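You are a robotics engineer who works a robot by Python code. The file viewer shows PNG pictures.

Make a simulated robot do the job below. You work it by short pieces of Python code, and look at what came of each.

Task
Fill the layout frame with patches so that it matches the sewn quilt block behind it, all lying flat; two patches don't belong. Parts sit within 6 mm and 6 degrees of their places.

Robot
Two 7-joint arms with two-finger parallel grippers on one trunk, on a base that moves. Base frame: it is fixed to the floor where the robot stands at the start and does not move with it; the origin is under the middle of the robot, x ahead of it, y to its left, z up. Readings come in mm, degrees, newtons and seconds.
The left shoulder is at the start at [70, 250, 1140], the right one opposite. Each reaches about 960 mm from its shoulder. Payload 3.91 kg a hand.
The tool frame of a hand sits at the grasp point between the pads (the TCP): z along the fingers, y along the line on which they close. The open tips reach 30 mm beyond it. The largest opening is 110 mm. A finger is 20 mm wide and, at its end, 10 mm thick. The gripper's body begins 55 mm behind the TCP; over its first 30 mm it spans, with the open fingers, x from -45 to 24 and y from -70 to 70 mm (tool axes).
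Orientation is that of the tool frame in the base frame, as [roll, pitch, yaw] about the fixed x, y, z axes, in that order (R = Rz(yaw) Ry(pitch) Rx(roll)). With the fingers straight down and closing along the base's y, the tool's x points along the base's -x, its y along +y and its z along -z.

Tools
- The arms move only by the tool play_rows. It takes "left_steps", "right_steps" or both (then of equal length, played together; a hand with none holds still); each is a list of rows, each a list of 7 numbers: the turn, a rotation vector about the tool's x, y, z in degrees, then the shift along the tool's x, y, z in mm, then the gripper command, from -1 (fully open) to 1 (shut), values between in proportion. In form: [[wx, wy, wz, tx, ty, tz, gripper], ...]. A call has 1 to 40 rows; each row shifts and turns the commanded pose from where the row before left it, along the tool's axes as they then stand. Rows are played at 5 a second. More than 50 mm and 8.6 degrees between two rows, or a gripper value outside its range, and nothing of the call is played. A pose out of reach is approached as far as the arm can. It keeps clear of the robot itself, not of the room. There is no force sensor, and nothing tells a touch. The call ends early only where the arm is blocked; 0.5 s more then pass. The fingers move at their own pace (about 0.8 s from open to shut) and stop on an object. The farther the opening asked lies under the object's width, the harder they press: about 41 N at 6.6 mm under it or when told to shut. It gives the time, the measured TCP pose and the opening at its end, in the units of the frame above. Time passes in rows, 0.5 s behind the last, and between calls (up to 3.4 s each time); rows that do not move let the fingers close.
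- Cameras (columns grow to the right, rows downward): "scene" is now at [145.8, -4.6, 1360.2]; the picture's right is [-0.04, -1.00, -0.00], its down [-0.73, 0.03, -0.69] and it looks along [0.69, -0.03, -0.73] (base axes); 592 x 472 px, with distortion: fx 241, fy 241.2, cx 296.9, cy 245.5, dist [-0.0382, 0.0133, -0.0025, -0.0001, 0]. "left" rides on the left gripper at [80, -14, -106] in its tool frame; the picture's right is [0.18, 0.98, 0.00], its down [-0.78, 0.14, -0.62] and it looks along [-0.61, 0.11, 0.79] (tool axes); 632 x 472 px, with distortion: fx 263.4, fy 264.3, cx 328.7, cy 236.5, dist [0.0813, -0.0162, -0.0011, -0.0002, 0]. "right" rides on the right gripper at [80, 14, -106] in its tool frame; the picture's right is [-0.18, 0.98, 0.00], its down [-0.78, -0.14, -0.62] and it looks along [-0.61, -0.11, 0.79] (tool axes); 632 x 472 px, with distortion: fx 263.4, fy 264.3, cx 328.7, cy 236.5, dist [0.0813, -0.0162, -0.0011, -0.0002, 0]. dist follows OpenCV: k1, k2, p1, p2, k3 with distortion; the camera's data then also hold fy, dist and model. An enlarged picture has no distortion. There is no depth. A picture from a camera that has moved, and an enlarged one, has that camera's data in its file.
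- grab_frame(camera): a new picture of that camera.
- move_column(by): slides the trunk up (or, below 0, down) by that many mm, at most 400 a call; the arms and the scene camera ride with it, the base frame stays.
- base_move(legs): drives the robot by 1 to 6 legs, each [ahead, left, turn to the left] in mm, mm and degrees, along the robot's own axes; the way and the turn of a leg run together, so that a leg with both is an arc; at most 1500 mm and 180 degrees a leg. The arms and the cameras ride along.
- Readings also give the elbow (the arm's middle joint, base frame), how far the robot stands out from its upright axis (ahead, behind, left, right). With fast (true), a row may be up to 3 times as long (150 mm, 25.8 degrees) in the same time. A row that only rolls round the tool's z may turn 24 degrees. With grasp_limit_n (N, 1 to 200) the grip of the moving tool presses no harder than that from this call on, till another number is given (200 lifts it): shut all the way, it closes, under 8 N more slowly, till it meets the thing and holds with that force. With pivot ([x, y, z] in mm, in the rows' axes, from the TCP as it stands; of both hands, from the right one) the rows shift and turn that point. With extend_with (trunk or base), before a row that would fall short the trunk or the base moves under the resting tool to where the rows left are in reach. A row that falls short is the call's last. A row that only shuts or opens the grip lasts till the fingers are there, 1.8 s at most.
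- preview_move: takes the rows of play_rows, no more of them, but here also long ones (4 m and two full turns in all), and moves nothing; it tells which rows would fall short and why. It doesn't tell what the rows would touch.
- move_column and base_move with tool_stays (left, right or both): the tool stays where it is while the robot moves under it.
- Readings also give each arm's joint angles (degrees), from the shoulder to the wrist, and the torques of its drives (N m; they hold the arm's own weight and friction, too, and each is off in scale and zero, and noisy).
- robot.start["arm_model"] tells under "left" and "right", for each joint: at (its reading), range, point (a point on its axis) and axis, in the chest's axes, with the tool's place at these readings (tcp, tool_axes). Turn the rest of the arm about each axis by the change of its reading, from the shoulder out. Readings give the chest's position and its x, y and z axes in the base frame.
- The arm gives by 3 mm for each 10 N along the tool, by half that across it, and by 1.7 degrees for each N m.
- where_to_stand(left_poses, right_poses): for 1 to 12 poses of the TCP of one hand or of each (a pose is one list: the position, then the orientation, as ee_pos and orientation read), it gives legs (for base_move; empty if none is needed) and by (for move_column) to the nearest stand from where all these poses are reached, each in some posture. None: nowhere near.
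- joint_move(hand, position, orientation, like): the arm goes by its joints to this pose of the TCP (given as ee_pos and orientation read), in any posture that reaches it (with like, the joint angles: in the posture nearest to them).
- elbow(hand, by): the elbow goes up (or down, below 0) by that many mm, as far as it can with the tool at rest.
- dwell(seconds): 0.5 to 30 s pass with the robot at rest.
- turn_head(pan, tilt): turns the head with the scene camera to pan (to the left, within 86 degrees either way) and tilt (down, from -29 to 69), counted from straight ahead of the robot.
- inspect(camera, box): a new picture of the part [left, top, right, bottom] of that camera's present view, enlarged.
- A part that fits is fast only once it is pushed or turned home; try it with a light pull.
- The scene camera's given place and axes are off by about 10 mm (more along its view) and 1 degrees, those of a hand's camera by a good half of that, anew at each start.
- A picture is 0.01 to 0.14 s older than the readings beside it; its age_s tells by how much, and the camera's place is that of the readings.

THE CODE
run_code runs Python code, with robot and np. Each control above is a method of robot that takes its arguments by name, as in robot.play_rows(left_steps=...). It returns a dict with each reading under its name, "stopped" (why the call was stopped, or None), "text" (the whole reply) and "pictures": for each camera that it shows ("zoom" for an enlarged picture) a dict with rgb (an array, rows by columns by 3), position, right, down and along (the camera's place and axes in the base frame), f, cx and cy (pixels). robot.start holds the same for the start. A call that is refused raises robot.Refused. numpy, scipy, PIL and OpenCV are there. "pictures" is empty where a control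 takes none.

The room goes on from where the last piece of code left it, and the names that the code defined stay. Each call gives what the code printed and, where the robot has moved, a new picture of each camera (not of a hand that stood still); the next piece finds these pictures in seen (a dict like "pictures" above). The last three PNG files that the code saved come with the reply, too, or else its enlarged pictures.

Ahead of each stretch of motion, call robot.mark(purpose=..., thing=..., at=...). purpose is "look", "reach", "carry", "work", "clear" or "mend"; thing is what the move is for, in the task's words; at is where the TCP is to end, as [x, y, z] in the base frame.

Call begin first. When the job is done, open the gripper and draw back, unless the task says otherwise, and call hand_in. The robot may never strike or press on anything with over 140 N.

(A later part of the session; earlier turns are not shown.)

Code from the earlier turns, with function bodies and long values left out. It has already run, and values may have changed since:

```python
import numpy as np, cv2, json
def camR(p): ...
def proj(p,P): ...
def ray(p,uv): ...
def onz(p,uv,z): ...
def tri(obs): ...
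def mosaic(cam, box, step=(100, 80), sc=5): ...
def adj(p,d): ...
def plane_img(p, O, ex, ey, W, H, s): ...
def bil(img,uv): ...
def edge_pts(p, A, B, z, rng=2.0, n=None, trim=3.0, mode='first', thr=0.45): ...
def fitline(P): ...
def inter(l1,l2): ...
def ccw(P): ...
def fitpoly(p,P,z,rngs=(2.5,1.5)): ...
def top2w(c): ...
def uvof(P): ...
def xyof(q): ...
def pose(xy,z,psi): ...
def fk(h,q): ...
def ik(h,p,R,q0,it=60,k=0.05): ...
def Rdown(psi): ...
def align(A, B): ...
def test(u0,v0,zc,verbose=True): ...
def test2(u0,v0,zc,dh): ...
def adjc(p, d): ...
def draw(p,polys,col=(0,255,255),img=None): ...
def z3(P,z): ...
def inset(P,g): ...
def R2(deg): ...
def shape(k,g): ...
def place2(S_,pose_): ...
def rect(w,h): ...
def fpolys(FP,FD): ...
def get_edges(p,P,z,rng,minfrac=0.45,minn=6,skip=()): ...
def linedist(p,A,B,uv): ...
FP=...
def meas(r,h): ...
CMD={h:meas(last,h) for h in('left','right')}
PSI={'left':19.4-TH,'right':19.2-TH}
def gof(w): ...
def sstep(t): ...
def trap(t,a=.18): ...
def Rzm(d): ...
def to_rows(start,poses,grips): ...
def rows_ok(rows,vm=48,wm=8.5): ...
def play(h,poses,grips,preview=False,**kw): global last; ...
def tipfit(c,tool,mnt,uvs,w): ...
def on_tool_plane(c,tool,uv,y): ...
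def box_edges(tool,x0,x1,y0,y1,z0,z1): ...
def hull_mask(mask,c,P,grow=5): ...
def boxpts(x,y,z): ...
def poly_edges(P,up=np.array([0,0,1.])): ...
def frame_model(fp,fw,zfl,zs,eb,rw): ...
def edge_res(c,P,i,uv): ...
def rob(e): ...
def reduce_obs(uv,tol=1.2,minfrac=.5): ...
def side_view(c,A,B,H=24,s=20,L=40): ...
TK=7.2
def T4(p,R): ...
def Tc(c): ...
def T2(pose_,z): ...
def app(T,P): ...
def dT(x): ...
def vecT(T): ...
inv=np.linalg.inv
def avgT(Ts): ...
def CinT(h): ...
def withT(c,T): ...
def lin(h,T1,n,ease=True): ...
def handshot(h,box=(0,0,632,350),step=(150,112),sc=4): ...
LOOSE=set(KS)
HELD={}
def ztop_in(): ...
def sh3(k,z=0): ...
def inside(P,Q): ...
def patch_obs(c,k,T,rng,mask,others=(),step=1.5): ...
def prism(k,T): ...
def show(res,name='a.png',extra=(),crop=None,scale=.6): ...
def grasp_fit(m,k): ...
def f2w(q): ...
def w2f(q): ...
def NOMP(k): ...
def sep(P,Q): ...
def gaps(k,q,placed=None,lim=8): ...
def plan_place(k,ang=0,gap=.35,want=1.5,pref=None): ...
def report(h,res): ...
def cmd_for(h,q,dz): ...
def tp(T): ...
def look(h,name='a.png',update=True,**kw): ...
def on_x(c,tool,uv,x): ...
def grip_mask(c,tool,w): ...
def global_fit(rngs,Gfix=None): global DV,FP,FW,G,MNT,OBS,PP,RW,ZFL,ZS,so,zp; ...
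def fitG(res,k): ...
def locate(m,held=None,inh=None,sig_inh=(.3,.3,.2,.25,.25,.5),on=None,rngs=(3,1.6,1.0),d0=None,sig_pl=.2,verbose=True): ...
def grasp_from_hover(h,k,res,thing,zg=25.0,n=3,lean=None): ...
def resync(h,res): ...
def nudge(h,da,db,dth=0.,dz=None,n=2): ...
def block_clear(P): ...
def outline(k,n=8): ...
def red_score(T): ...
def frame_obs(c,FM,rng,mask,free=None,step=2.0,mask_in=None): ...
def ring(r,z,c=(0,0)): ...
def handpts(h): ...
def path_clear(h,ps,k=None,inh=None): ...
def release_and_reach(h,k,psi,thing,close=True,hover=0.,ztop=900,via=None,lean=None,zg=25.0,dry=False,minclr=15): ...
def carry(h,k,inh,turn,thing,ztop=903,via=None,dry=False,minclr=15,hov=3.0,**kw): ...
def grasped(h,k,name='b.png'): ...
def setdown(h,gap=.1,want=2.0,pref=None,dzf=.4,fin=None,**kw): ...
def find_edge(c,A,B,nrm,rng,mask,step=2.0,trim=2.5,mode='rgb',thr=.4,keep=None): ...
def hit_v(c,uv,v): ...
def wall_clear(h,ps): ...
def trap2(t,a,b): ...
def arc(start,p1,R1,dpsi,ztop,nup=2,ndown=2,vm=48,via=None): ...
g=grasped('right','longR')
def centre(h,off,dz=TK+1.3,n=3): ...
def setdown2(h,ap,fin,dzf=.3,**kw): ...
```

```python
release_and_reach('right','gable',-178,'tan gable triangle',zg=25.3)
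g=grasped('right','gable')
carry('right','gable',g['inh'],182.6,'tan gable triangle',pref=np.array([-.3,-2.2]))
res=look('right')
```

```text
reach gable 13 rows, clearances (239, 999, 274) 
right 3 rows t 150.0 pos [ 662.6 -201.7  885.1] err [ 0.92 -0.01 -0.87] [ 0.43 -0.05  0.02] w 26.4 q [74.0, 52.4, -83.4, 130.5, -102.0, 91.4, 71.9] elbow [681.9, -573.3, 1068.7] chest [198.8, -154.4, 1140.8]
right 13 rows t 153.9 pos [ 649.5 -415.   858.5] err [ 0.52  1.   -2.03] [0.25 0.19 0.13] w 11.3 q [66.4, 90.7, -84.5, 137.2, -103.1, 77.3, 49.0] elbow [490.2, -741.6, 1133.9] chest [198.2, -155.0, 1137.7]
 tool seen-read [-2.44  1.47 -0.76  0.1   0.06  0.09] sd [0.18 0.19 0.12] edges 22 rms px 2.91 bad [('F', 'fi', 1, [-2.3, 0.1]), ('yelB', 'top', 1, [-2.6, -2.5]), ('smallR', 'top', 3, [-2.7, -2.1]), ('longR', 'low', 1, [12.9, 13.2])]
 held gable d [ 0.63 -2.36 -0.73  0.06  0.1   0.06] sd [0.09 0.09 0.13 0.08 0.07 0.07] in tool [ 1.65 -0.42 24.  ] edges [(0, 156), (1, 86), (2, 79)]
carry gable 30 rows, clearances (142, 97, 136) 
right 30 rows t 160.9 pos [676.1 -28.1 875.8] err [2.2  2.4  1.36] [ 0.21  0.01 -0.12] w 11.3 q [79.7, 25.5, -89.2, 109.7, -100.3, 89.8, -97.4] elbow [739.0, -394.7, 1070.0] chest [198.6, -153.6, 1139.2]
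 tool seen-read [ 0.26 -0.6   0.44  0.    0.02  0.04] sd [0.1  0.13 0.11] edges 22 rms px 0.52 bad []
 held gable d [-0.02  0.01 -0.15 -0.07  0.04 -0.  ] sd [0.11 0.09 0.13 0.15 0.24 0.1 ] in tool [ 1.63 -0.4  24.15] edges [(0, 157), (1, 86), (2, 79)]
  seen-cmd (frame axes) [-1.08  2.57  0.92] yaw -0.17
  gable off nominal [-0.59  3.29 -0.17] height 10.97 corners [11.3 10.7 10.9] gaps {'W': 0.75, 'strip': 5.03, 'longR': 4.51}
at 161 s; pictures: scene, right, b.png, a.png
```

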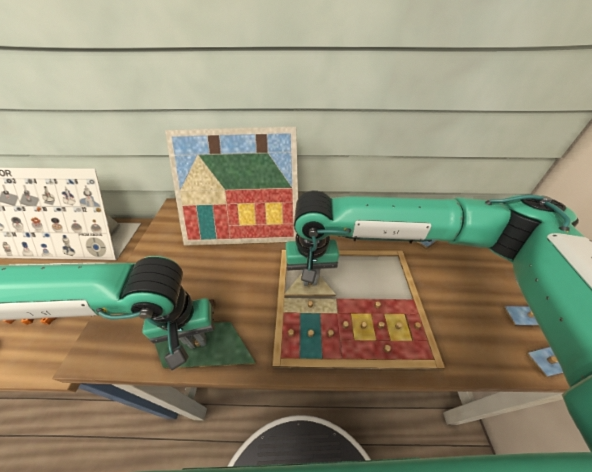

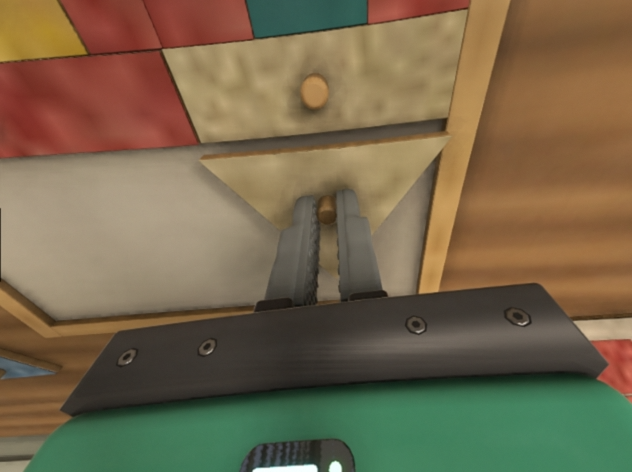

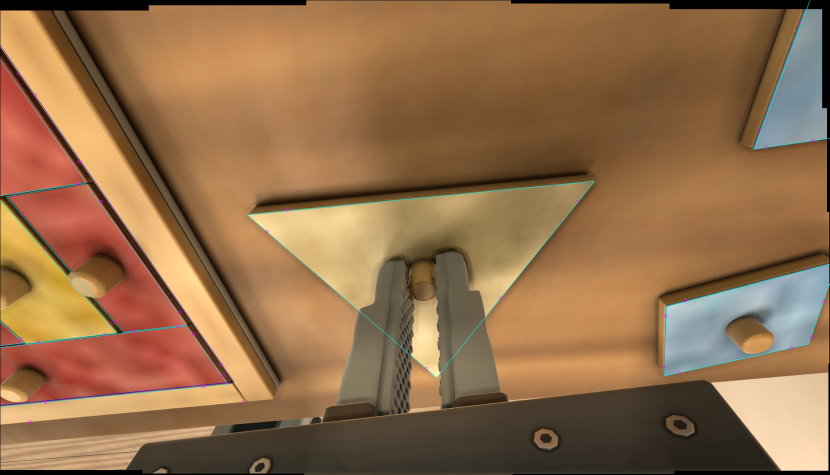

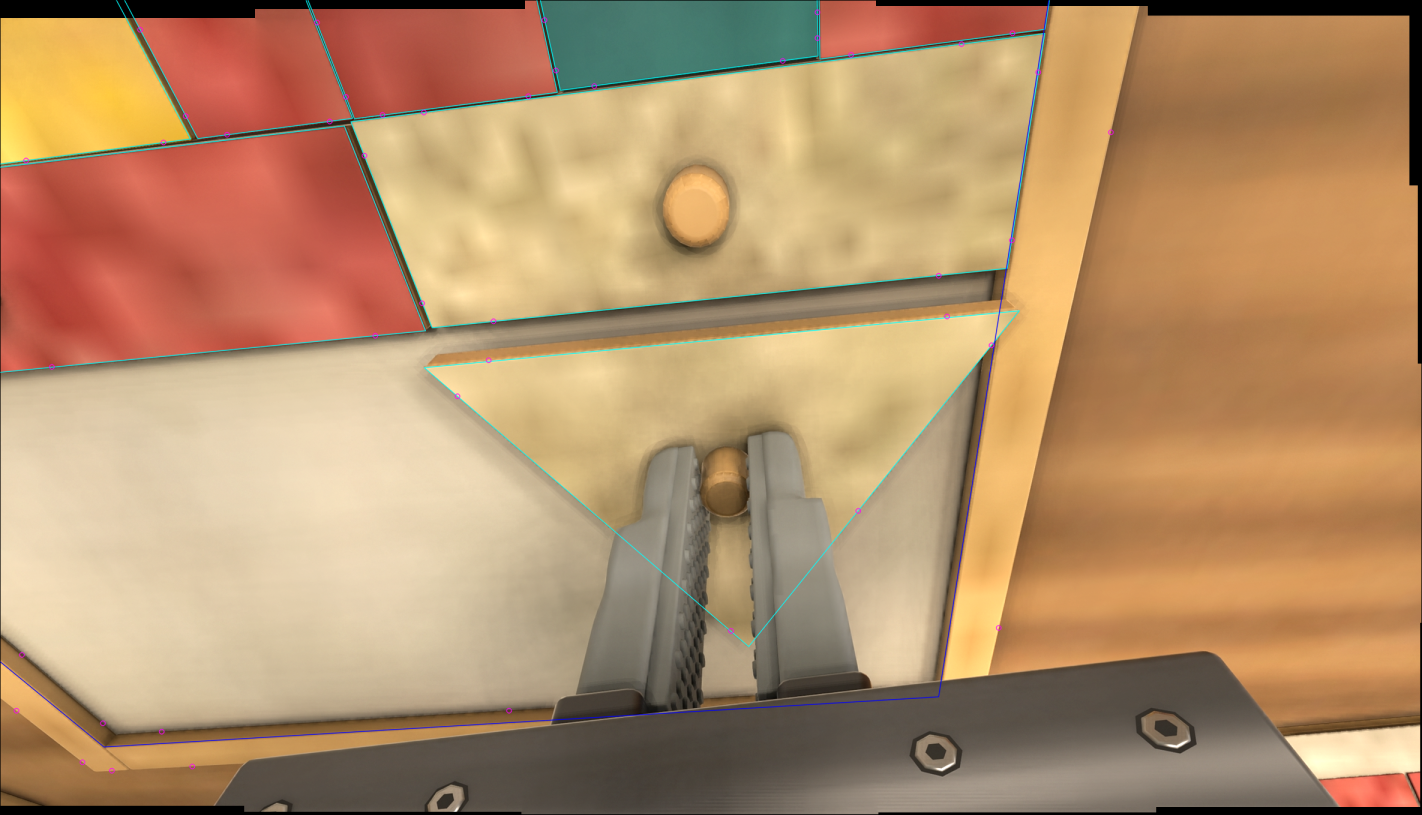

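```python
res=setdown2('right',[.7,.6],[-.5,-2.8],dzf=.2,sig_pl=.3)
```

```text
approach gaps {'W': 2.14, 'strip': 2.38, 'longR': 2.01} final gaps {'W': 0.94, 'strip': -1.02, 'longR': 1.92}
right 6 rows t 162.2 pos [671.4 -30.2 865.6] err [3.36 2.04 1.93] [0.33 0.08 0.11] w 11.3 q [78.8, 25.6, -90.0, 110.3, -101.5, 89.1, -97.2] elbow [736.6, -394.8, 1067.1] chest [198.9, -153.5, 1139.2]
 tool seen-read [ 0.14 -0.28  1.22 -0.05 -0.02  0.08] sd [0.14 0.15 0.12] edges 21 rms px 0.66 bad [('F', 'fo', 1, [2.7, 2.6])]
 held gable d [ 0.03  0.19 -0.2  -0.04  0.05 -0.16] sd [0.11 0.1  0.14 0.16 0.24 0.11] in tool [ 1.46 -0.46 24.2 ] edges [(0, 157), (1, 86), (2, 78)]
  seen-cmd (frame axes) [-0.73  3.68  0.7 ] yaw 0.03
  gable off nominal [-0.12 -1.51  0.04] height -0.06 corners [ 0.1 -0.3 -0. ] gaps {'W': 1.35, 'strip': 0.26, 'longR': 1.56}
at 162 s; pictures: scene, right, a.png
```

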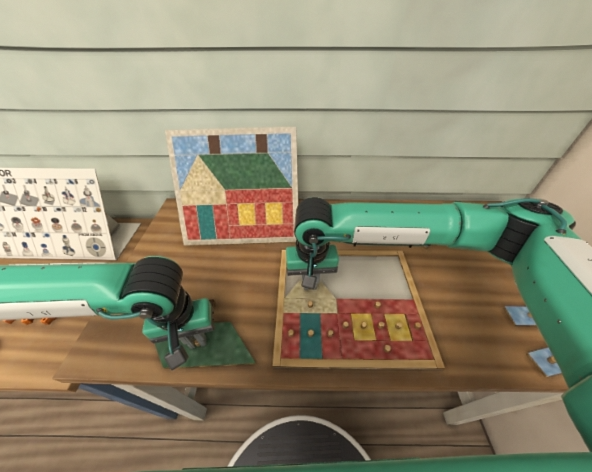

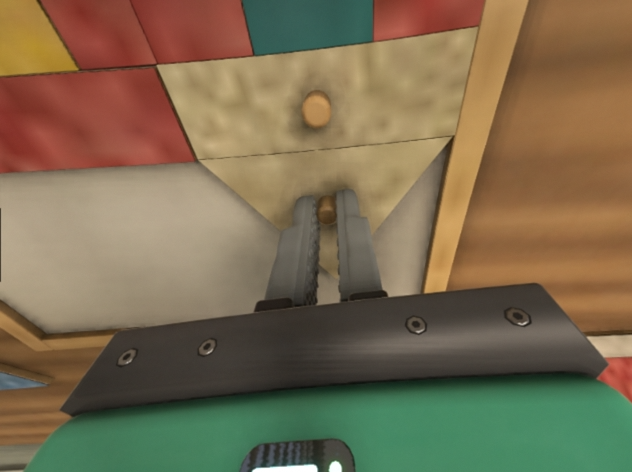

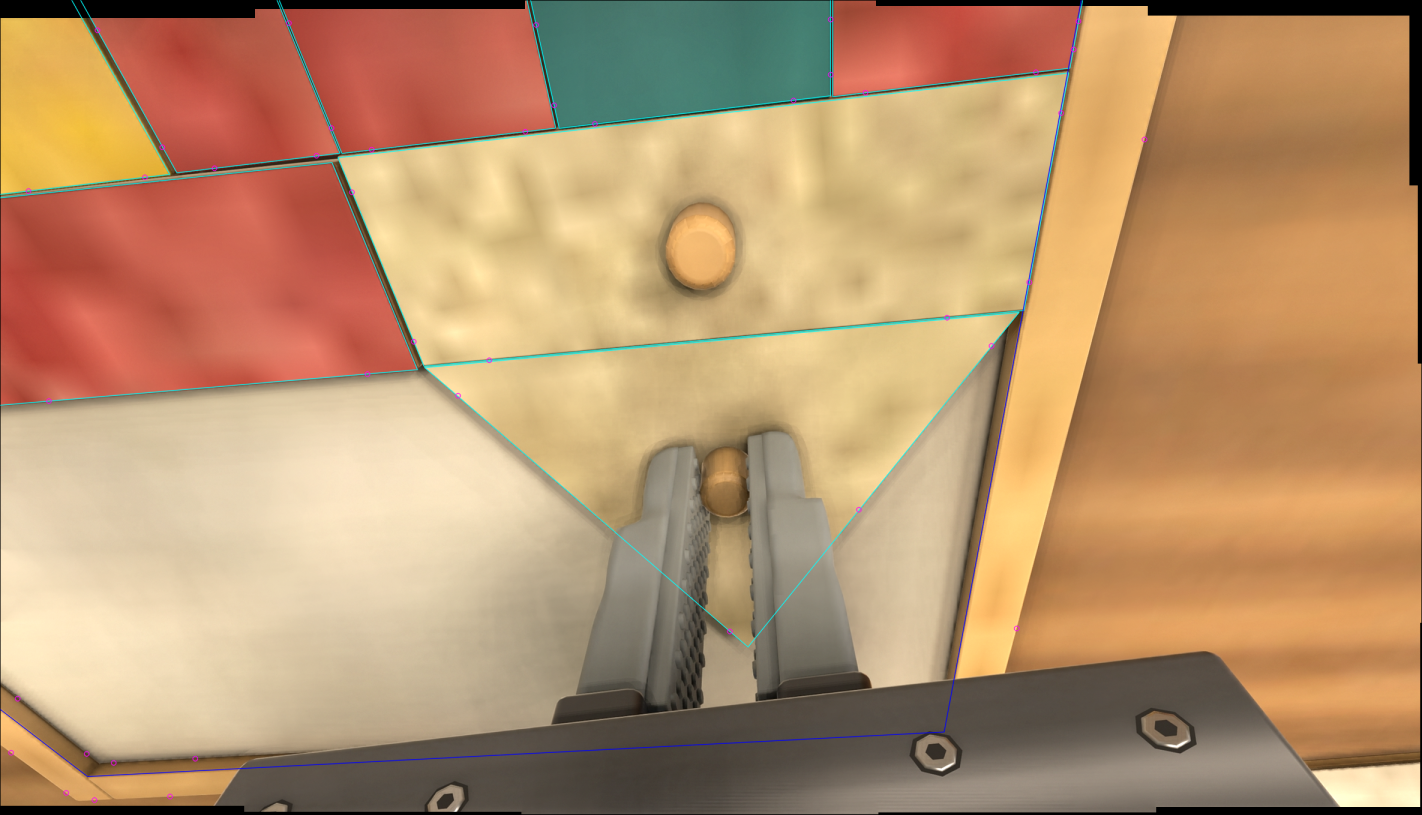

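```python
release_and_reach('right','triB',-5,'blue sky triangle, left',zg=25.6)
gR=grasped('right','triB')
g=grasped('left','green')
carry('left','green',g['inh'],-4.7,'green roof patch',pref=np.array([-.4,-1.8]),ztop=906,hov=4.)
res=look('left')
```

```text
reach triB 17 rows, clearances (138, 999, 134) 
right 3 rows t 163.9 pos [669.9 -29.9 886.1] err [-1.47  0.62  0.12] [0.29 0.18 0.11] w 26.2 q [80.6, 25.6, -89.4, 110.9, -99.4, 90.0, -96.7] elbow [739.1, -392.9, 1080.5] chest [198.6, -153.1, 1141.9]
right 17 rows t 169.3 pos [ 948.1 -332.   858.6] err [-1.99  1.35 -2.23] [0.37 0.18 0.13] w 11.1 q [79.0, 54.7, -86.5, 81.6, -95.2, 83.4, -144.9] elbow [679.8, -586.6, 1091.0] chest [199.3, -154.3, 1139.9]
 tool seen-read [-0.36  0.03 -0.17 -0.02 -0.    0.04] sd [0.44 1.2  0.3 ] edges 4 rms px 0.05 bad []
 held triB d [-0.63 -0.07 -0.18 -0.01  0.01 -0.01] sd [0.12 0.11 0.29 0.14 0.15 0.09] in tool [-1.3  -0.47 23.54] edges [(0, 58), (1, 78), (2, 117)]
 tool seen-read [-0.91  0.85 -0.72 -0.01 -0.03 -0.06] sd [0.57 0.6  0.13] edges 6 rms px 0.2 bad []
 held green d [ 1.01 -0.71 -0.73 -0.03 -0.01 -0.19] sd [0.13 0.05 0.08 0.09 0.09 0.04] in tool [ 0.79 -0.86 24.  ] edges [(0, 208), (1, 133), (2, 132), (3, 142)]
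carry green 17 rows, clearances (170, 97, 133) 
left 17 rows t 173.0 pos [ 723.7 -148.6  875.5] err [-0.03 -0.6   0.06] [0.07 0.29 0.15] w 11.6 q [84.2, -4.0, -94.6, 83.4, -95.0, 85.3, -84.1] elbow [570.2, 186.0, 1100.8] chest [201.1, -156.9, 1142.7]
 tool seen-read [-0.5   0.16  0.03  0.04  0.08 -0.15] sd [0.14 0.13 0.07] edges 20 rms px 0.57 bad [('F', 'fo', 3, [0.9, 2.3])]
 held green d [ 0.08 -0.01  0.06  0.01 -0.02 -0.01] sd [0.13 0.05 0.08 0.11 0.09 0.04] in tool [ 0.81 -0.93 23.94] edges [(0, 208), (1, 109), (2, 133), (3, 142)]
  placed ones seen off by {'longR': [0.22, -0.04, -0.05]}
  seen-cmd (frame axes) [0.32 0.26 0.02] yaw 0.29
  green off nominal [-0.14  1.01  0.28] height 11.29 corners [11.6 11.4 10.9 11.2] gaps {'E': 1.35, 'strip': 2.76, 'longR': 1.68, 'gable': 1.79}
at 173 s; pictures: scene, right, left, b.png, a.png
```

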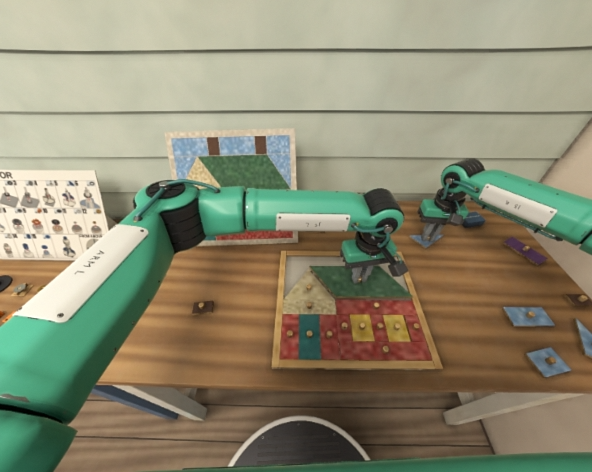

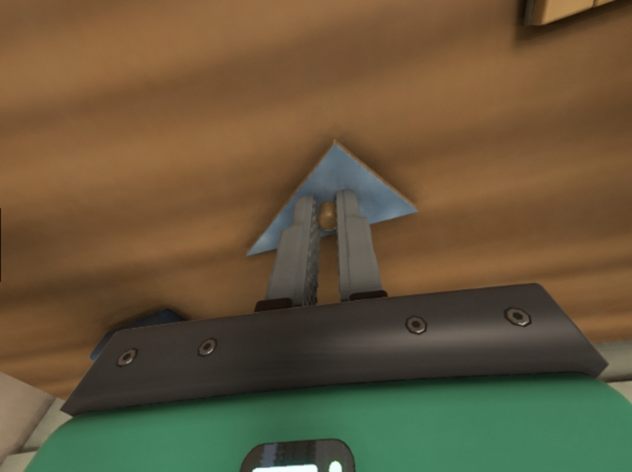

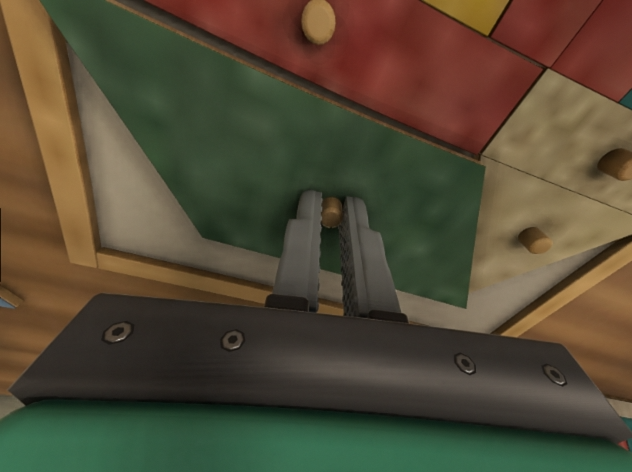

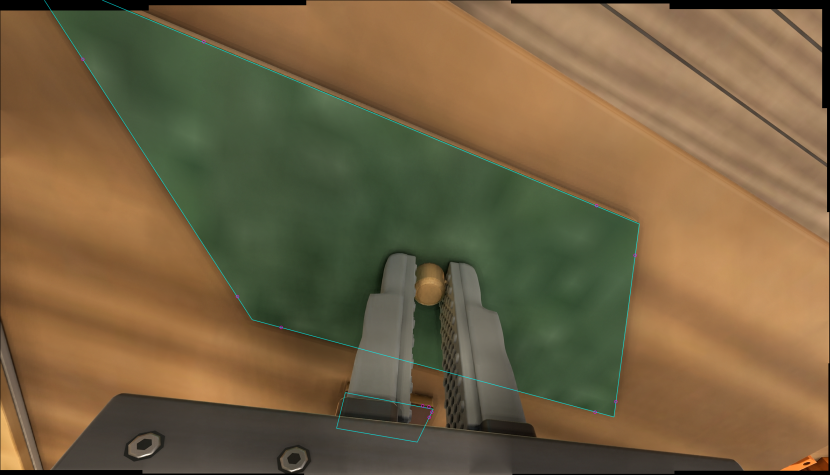

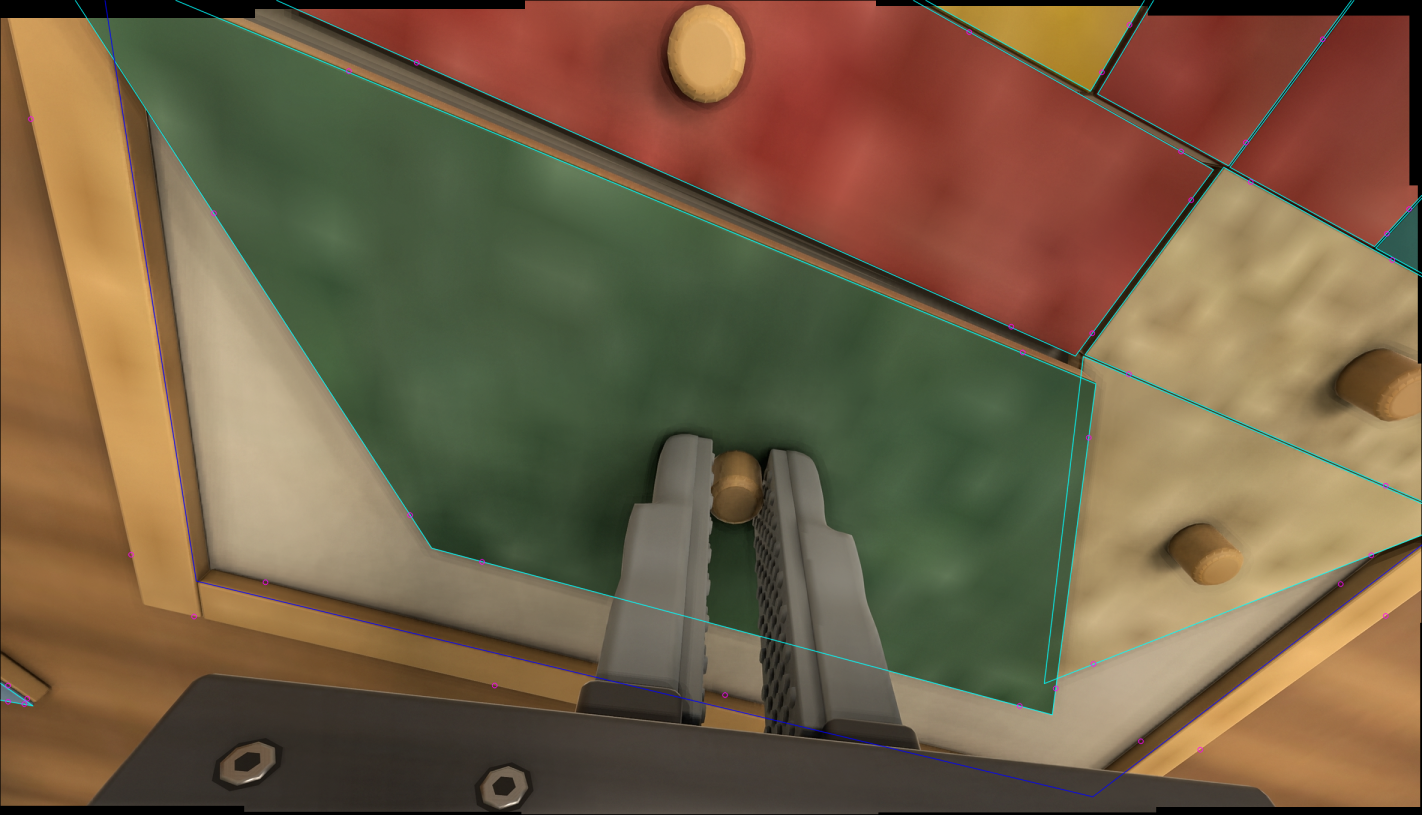

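```python
res=setdown2('left',[-.7,2.6],[-.2,-2.7],dzf=.4,sig_pl=.35)
```

```text
approach gaps {'E': 2.14, 'strip': 4.61, 'longR': 3.58, 'gable': 2.74} final gaps {'E': 1.64, 'strip': 0.62, 'longR': -1.72, 'gable': 0.21}
left 6 rows t 174.6 pos [ 721.9 -150.3  865.8] err [ 1.82 -1.35  1.26] [0.09 0.09 0.13] w 11.6 q [83.6, -4.2, -95.4, 83.9, -96.1, 84.5, -83.7] elbow [568.6, 187.4, 1096.0] chest [201.4, -156.8, 1142.8]
 tool seen-read [ 0.46  0.46  0.24 -0.08  0.06  0.02] sd [0.19 0.16 0.08] edges 18 rms px 0.72 bad [('F', 'fb', 1, [0.3, -2.4])]
 held green d [ 0.16 -0.19  0.07  0.13 -0.02  0.09] sd [0.13 0.07 0.08 0.11 0.1  0.05] in tool [ 1.   -0.98 23.93] edges [(0, 178), (1, 112), (2, 134), (3, 140)]
  placed ones seen off by {'strip': [0.45, 0.13, 0.01], 'longR': [-0.47, -0.17, 0.46]}
  seen-cmd (frame axes) [1.43 0.84 1.02] yaw 0.11
  green off nominal [ 0.95 -2.15 -0.08] height 1.38 corners [1.2 0.9 1.5 1.8] gaps {'E': 0.56, 'strip': 1.62, 'longR': 0.07, 'gable': 1.55}
at 175 s; pictures: scene, left, a.png
```

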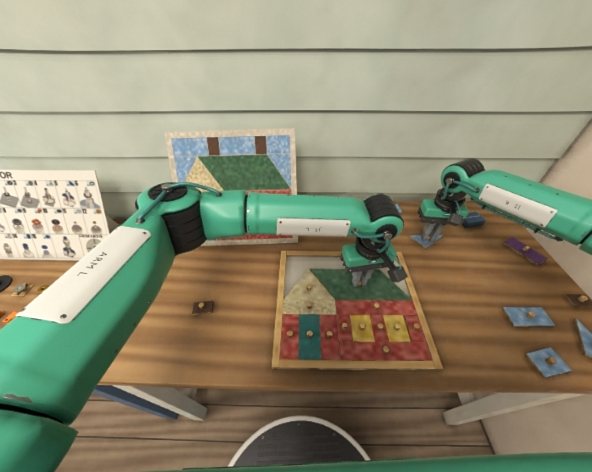

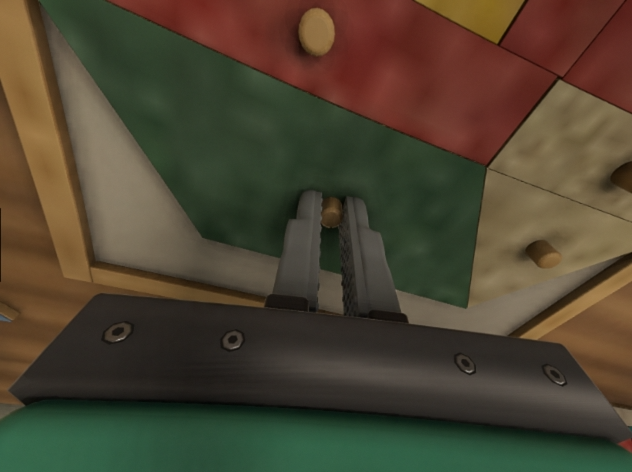

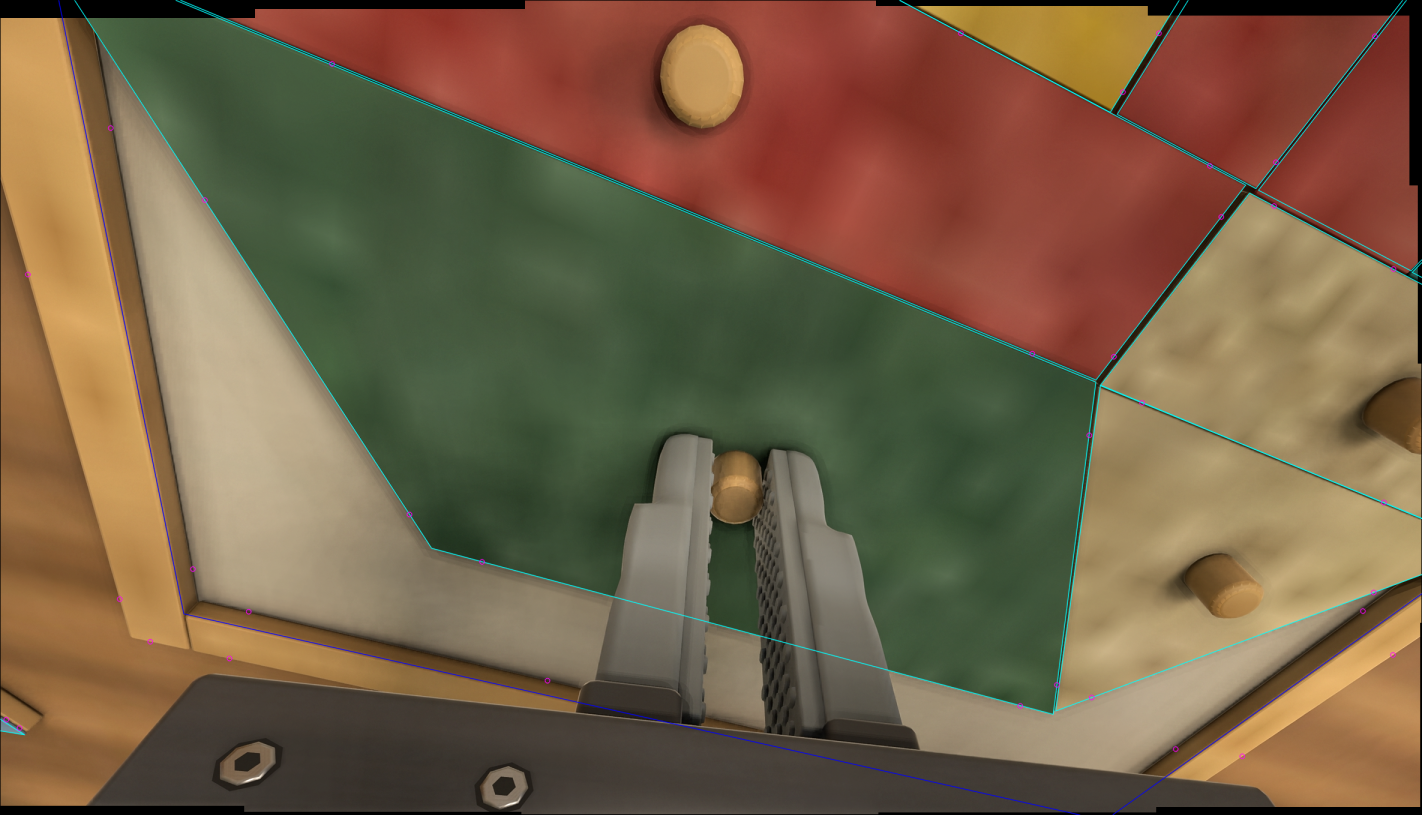

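```python
res=nudge('left',-1.1,0.1,dz=0.0)
```

```text
left 2 rows t 175.2 pos [ 720.9 -148.7  864.6] err [ 0.9  -0.9   1.45] [-0.18  0.03  0.23] w 11.6 q [83.4, -3.7, -95.3, 84.1, -96.0, 84.2, -83.9] elbow [565.6, 192.3, 1095.5] chest [201.5, -156.9, 1142.7]
 tool seen-read [-0.04 -0.32  0.21 -0.05  0.01  0.05] sd [0.15 0.13 0.08] edges 17 rms px 0.7 bad []
 held green d [ 0.11 -0.12  0.05  0.09  0.07  0.06] sd [0.13 0.05 0.08 0.11 0.09 0.04] in tool [ 0.93 -0.94 23.95] edges [(0, 208), (1, 111), (2, 134), (3, 140)]
  seen-cmd (frame axes) [1.43 0.71 1.24] yaw 0.18
  green off nominal [-0.07 -2.09 -0.04] height 0.21 corners [-0.   0.7  0.4 -0.3] gaps {'E': 1.55, 'strip': 0.79, 'longR': 0.16, 'gable': 0.63}
at 175 s; pictures: scene, a.png
```

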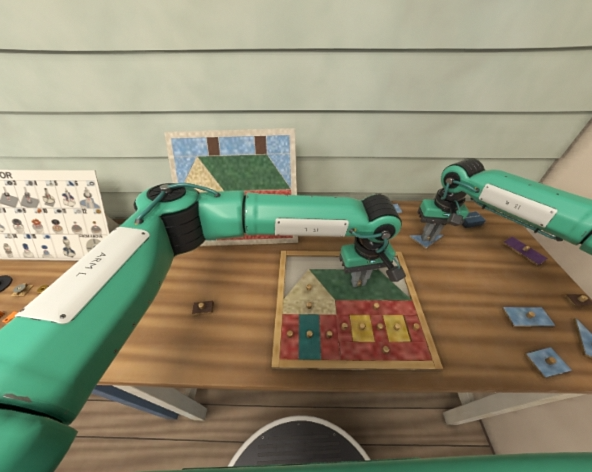

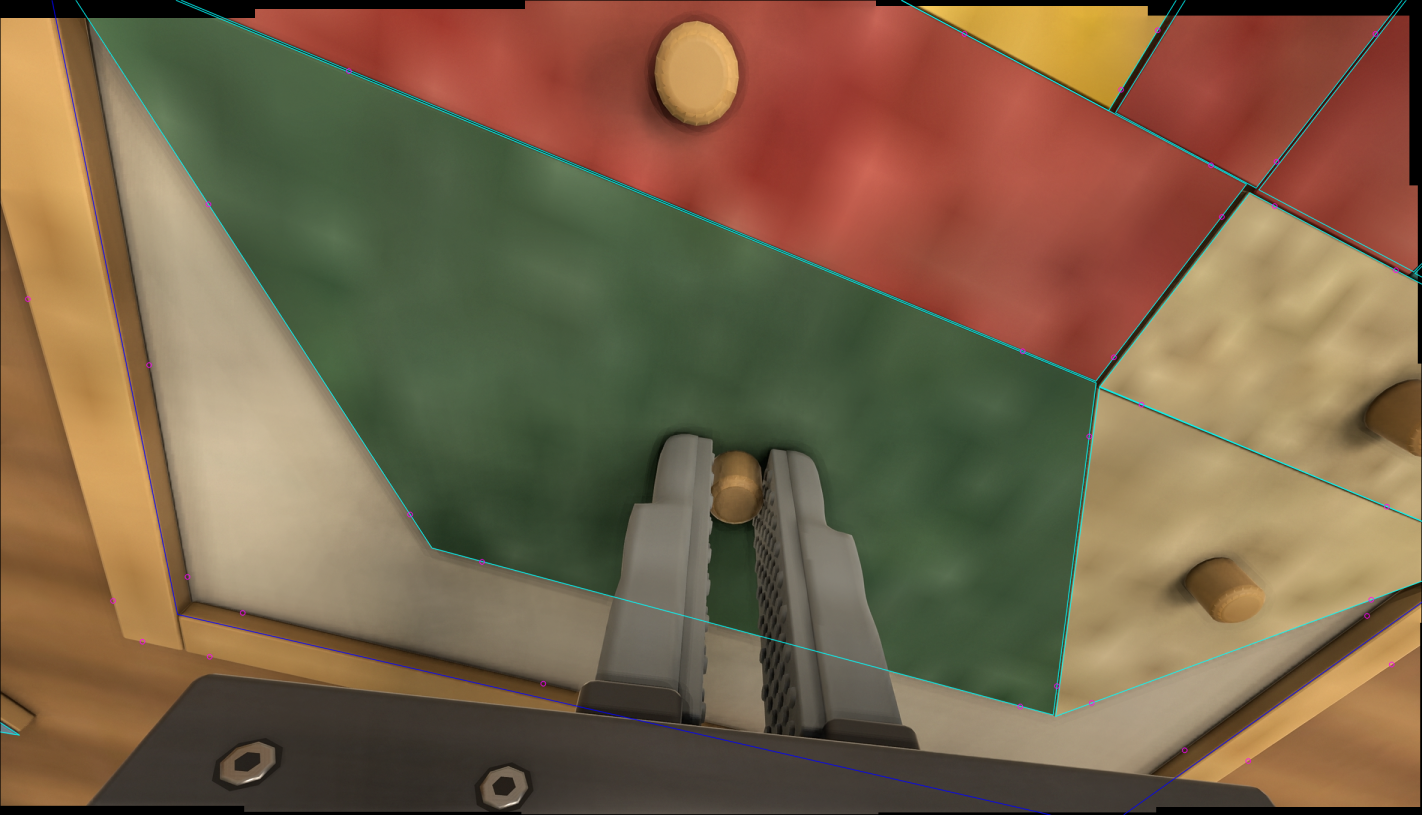

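```python
release_and_reach('left','brownL',-25,'brown chimney patch, left',zg=25.8)
gL=grasped('left','brownL')
g=grasped('right','triB')
def carry(h,k,inh,turn,thing,ztop=903,via=None,dry=False,minclr=15,hov=3.0,off=None,**kw):
    cur=T4(*CMD[h])@inh; a0=np.degrees(np.arctan2(cur[1,0],cur[0,0]))-FP[2]
    ang=round((a0+turn)/180)*180.; dpsi=ang-a0; assert abs(dpsi-turn)<5,(dpsi,turn)
    ang=ang%360; fin,ap,cl=plan_place(k,ang,want=2.0,**kw)
    if off is not None: ap=np.r_[NOMP(k)[:2]+off,ang]
    T1=T2(f2w(ap),ztop_in()+TK+hov)@inv(inh)
    ps=arc(CMD[h],T1[:3,3],T1[:3,:3],dpsi,ztop,via=via,ndown=3); clr=path_clear(h,ps,k,inh); wc=wall_clear(h,ps)
    r=robot.preview_move(**{h+'_steps':to_rows(CMD[h],ps,[1]*len(ps))[:40]})
    print('carry',k,len(ps),'rows, clearances',clr,wc,r['text'] if dry else '')
    if dry: return ps
    assert min(clr[:2])>=minclr and clr[2]>40 and wc>12,clr
    assert 'every row is in reach' in r['text'],r['text']
    robot.mark(purpose='carry',thing=thing,at=(T2(f2w(fin),ztop_in())@inv(inh))[:3,3].tolist())
    play(h,ps,[1.]*len(ps)); PSI[h]+=dpsi; LOOSE.discard(k)
    HELD[h]=dict(k=k,inh=inh,inh0=inh,ang=ang,thing=thing)
carry('right','triB',g['inh'],-126.3,'blue sky triangle, left',pref=np.array([-.5,-2.6]),off=[1.2,4.])
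res=look('right')
```

```text
reach brownL 17 rows, clearances (155, 999, 133) 
left 3 rows t 176.5 pos [ 719.9 -149.5  886.6] err [-1.18 -0.53  0.62] [-0.09  0.07  0.23] w 25.8 q [85.0, -3.7, -93.9, 84.7, -94.5, 85.7, -83.6] elbow [564.7, 193.1, 1105.5] chest [200.9, -157.0, 1142.7]
left 17 rows t 181.3 pos [543.4 205.4 859.4] err [-1.79 -0.45 -1.63] [-0.17  0.23  0.33] w 11.5 q [82.3, 55.2, -98.3, 125.6, -102.2, 80.6, -136.2] elbow [303.5, 481.5, 1113.9] chest [199.4, -153.9, 1150.9]
 tool seen-read [-0.27  1.8  -0.   -0.1   0.02 -0.15] sd [0.87 0.74 0.34] edges 6 rms px 1.6 bad [('F', 'fi', 3, [-3.6, -4.1])]
 held brownL d [ 0.99  0.19 -0.01  0.1  -0.04  0.08] sd [0.17 0.07 0.34 0.13 0.15 0.2 ] in tool [-1.06 -0.7  24.18] edges [(0, 35), (1, 47), (2, 5)]
 tool seen-read [-0.22  0.    0.86  0.    0.04  0.03] sd [0.44 1.2  0.31] edges 4 rms px 0.18 bad []
 held triB d [-0.16 -0.49  0.87 -0.03 -0.04 -0.1 ] sd [0.12 0.11 0.29 0.14 0.15 0.09] in tool [-1.46 -0.47 23.09] edges [(0, 58), (1, 78), (2, 117)]
carry triB 23 rows, clearances (89, 86, 88) 160 
right 23 rows t 186.9 pos [696.   19.5 876.2] err [ 0.26 -0.2   2.66] [0.31 0.07 0.3 ] w 11.1 q [76.5, 19.3, -85.3, 100.7, -103.1, 92.1, 34.3] elbow [733.9, -350.3, 1056.7] chest [199.4, -152.7, 1144.0]
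 tool seen-read [-2.56  1.01  0.52  0.01  0.04  0.05] sd [0.15 0.16 0.19] edges 14 rms px 0.45 bad []
 held triB d [-0.01 -0.02  0.08 -0.05 -0.1  -0.07] sd [0.09 0.08 0.17 0.19 0.21 0.1 ] in tool [-1.47 -0.49 23.01] edges [(0, 58), (1, 78), (2, 117)]
  seen-cmd (frame axes) [ 2.87 -0.7   2.13] yaw 0.25
  triB off nominal [3.92 3.3  0.19] height 12.4 corners [12.5 12.2 12.5] gaps {'W': 4.85, 'strip': 5.94, 'gable': -0.06, 'green': 1.39}
at 187 s; pictures: scene, right, left, b.png, a.png
```

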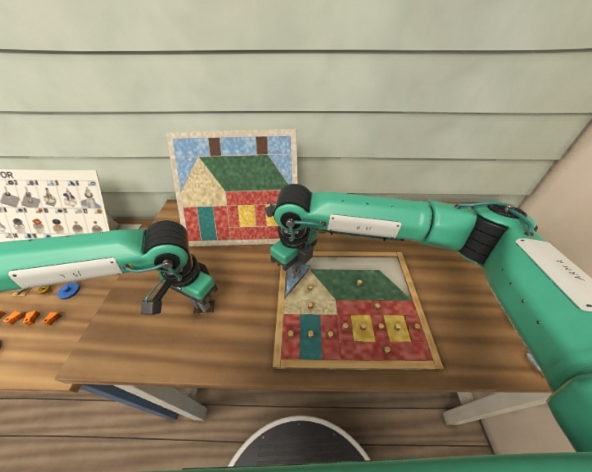

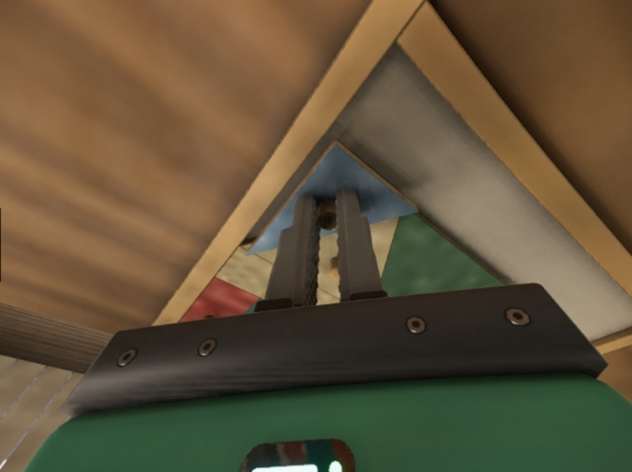

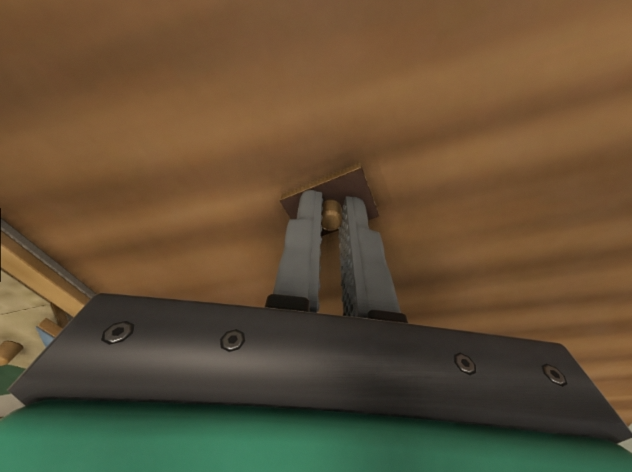

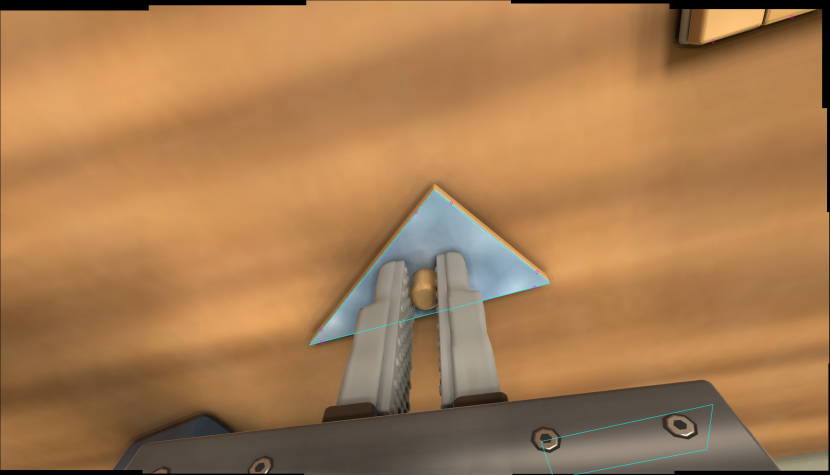

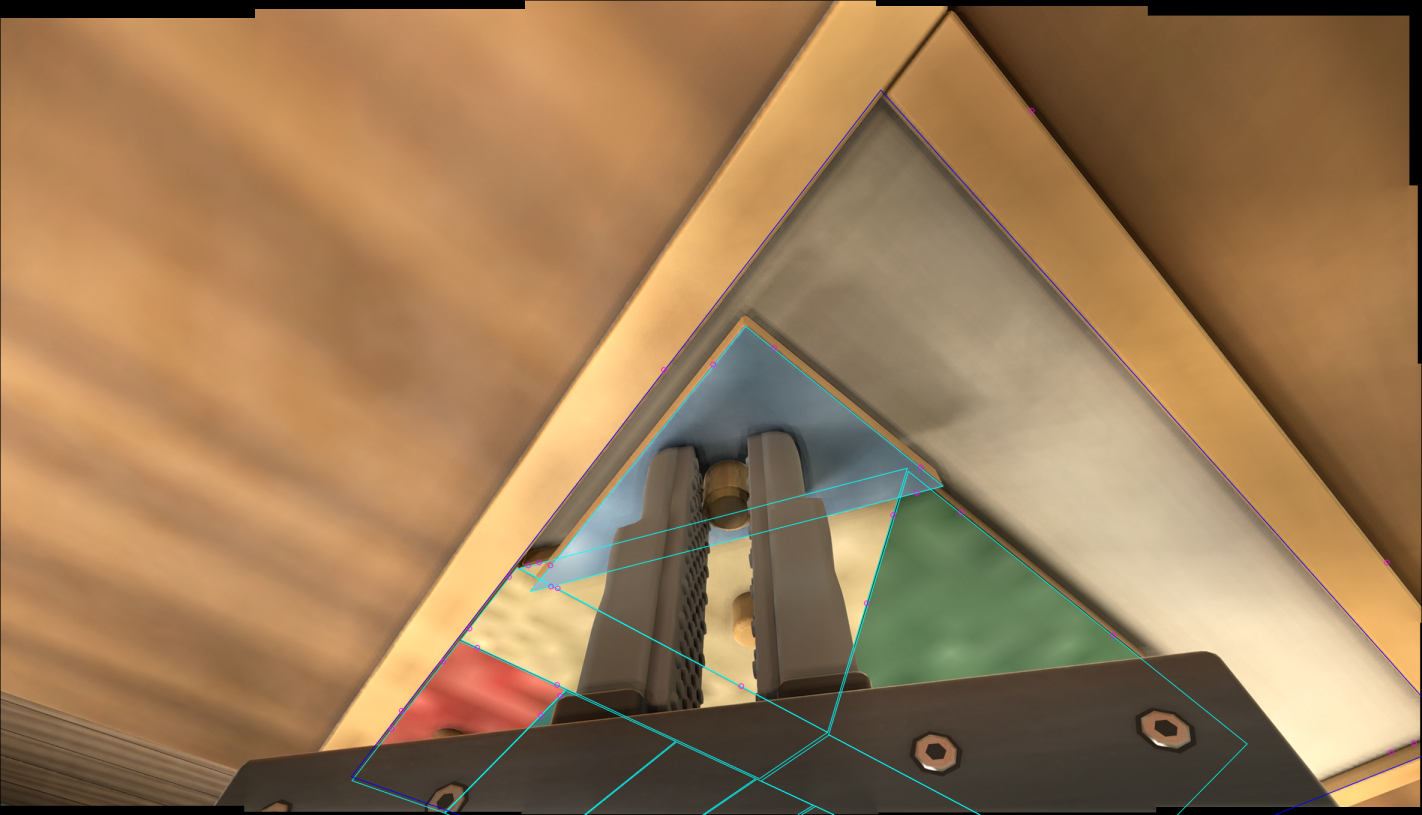

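```python
res=setdown2('right',[1.3,4.5],[-.8,-3.1],dzf=.2,sig_pl=.3)
```

```text
approach gaps {'W': 2.33, 'strip': 7.22, 'gable': 3.0, 'green': 4.09} final gaps {'W': 0.23, 'strip': -0.04, 'gable': 0.53, 'green': 2.53}
right 6 rows t 188.4 pos [688.6  20.5 864.8] err [ 0.32 -2.03  3.49] [ 0.11 -0.08 -0.01] w 11.1 q [75.7, 18.5, -86.2, 100.8, -104.2, 91.9, 35.8] elbow [732.2, -349.0, 1052.2] chest [199.5, -152.7, 1144.0]
 tool seen-read [-1.32  0.15  0.41  0.01  0.01  0.04] sd [0.17 0.18 0.19] edges 11 rms px 0.33 bad []
 held triB d [-0.05 -0.01  0.1  -0.07 -0.09 -0.04] sd [0.09 0.08 0.17 0.19 0.21 0.1 ] in tool [-1.43 -0.51 22.99] edges [(0, 58), (1, 78), (2, 117)]
  placed ones seen off by {'strip': [0.05, -0.37, 0.01]}
  seen-cmd (frame axes) [ 3.13 -1.    3.08] yaw -0.04
  triB off nominal [-0.44 -3.35 -0.28] height 1.16 corners [1.  1.4 1.1] gaps {'W': 0.28, 'strip': 0.17, 'gable': -0.11, 'green': 2.36}
at 188 s; pictures: scene, right, a.png
```

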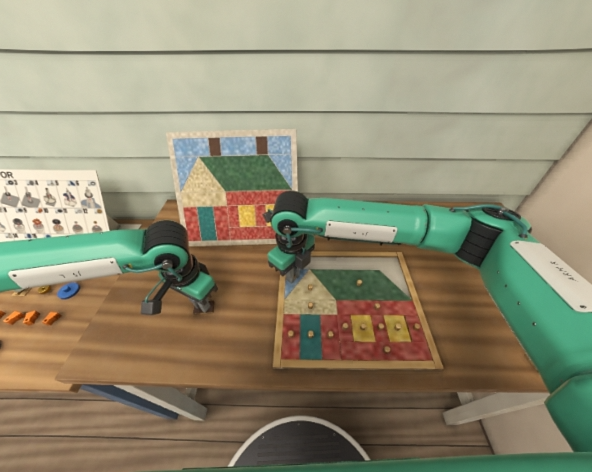

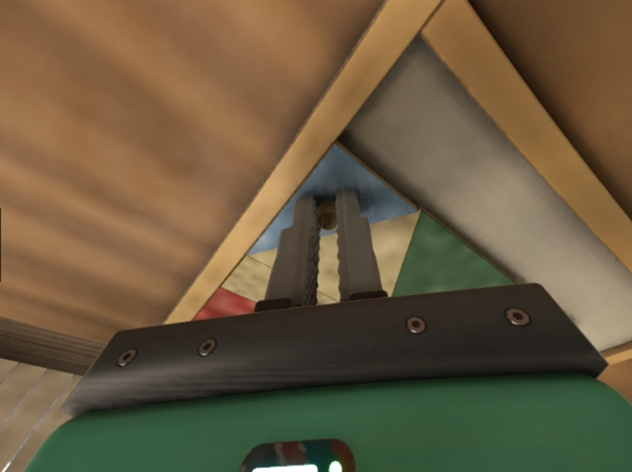

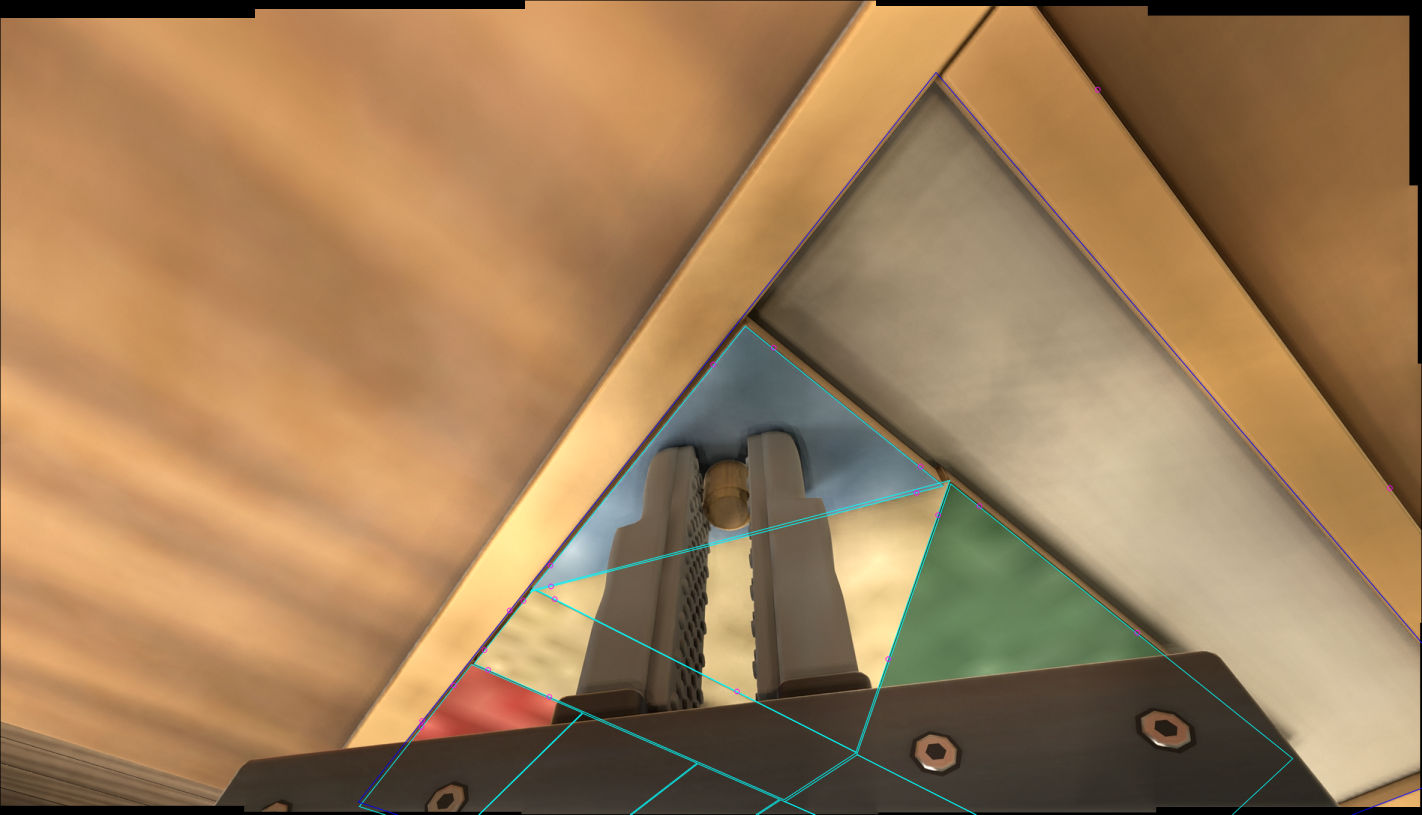

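```python
res=nudge('right',-.1,.7,dz=-.1)
```

```text
right 2 rows t 189.1 pos [687.7  19.5 863.9] err [-1.27 -3.23  3.84] [ 0.34  0.04 -0.  ] w 11.1 q [75.5, 18.8, -86.1, 100.9, -104.2, 91.5, 35.6] elbow [734.7, -351.7, 1051.6] chest [199.4, -152.6, 1144.0]
 tool seen-read [-0.17  0.6   0.27  0.    0.01 -0.02] sd [0.15 0.17 0.16] edges 11 rms px 0.96 bad [('F', 'fi', 3, [-4.1, 1.7])]
 held triB d [-0.08 -0.01  0.05 -0.06 -0.08 -0.05] sd [0.09 0.08 0.17 0.19 0.21 0.1 ] in tool [-1.41 -0.53 23.04] edges [(0, 57), (1, 78), (2, 117)]
  seen-cmd (frame axes) [ 3.27 -1.76  3.57] yaw 0.01
  triB off nominal [-0.53 -3.43 -0.23] height 0.34 corners [0.5 0.1 0.4] gaps {'W': 0.25, 'strip': 0.18, 'gable': -0.04, 'green': 2.51}
at 189 s; pictures: scene, a.png
```

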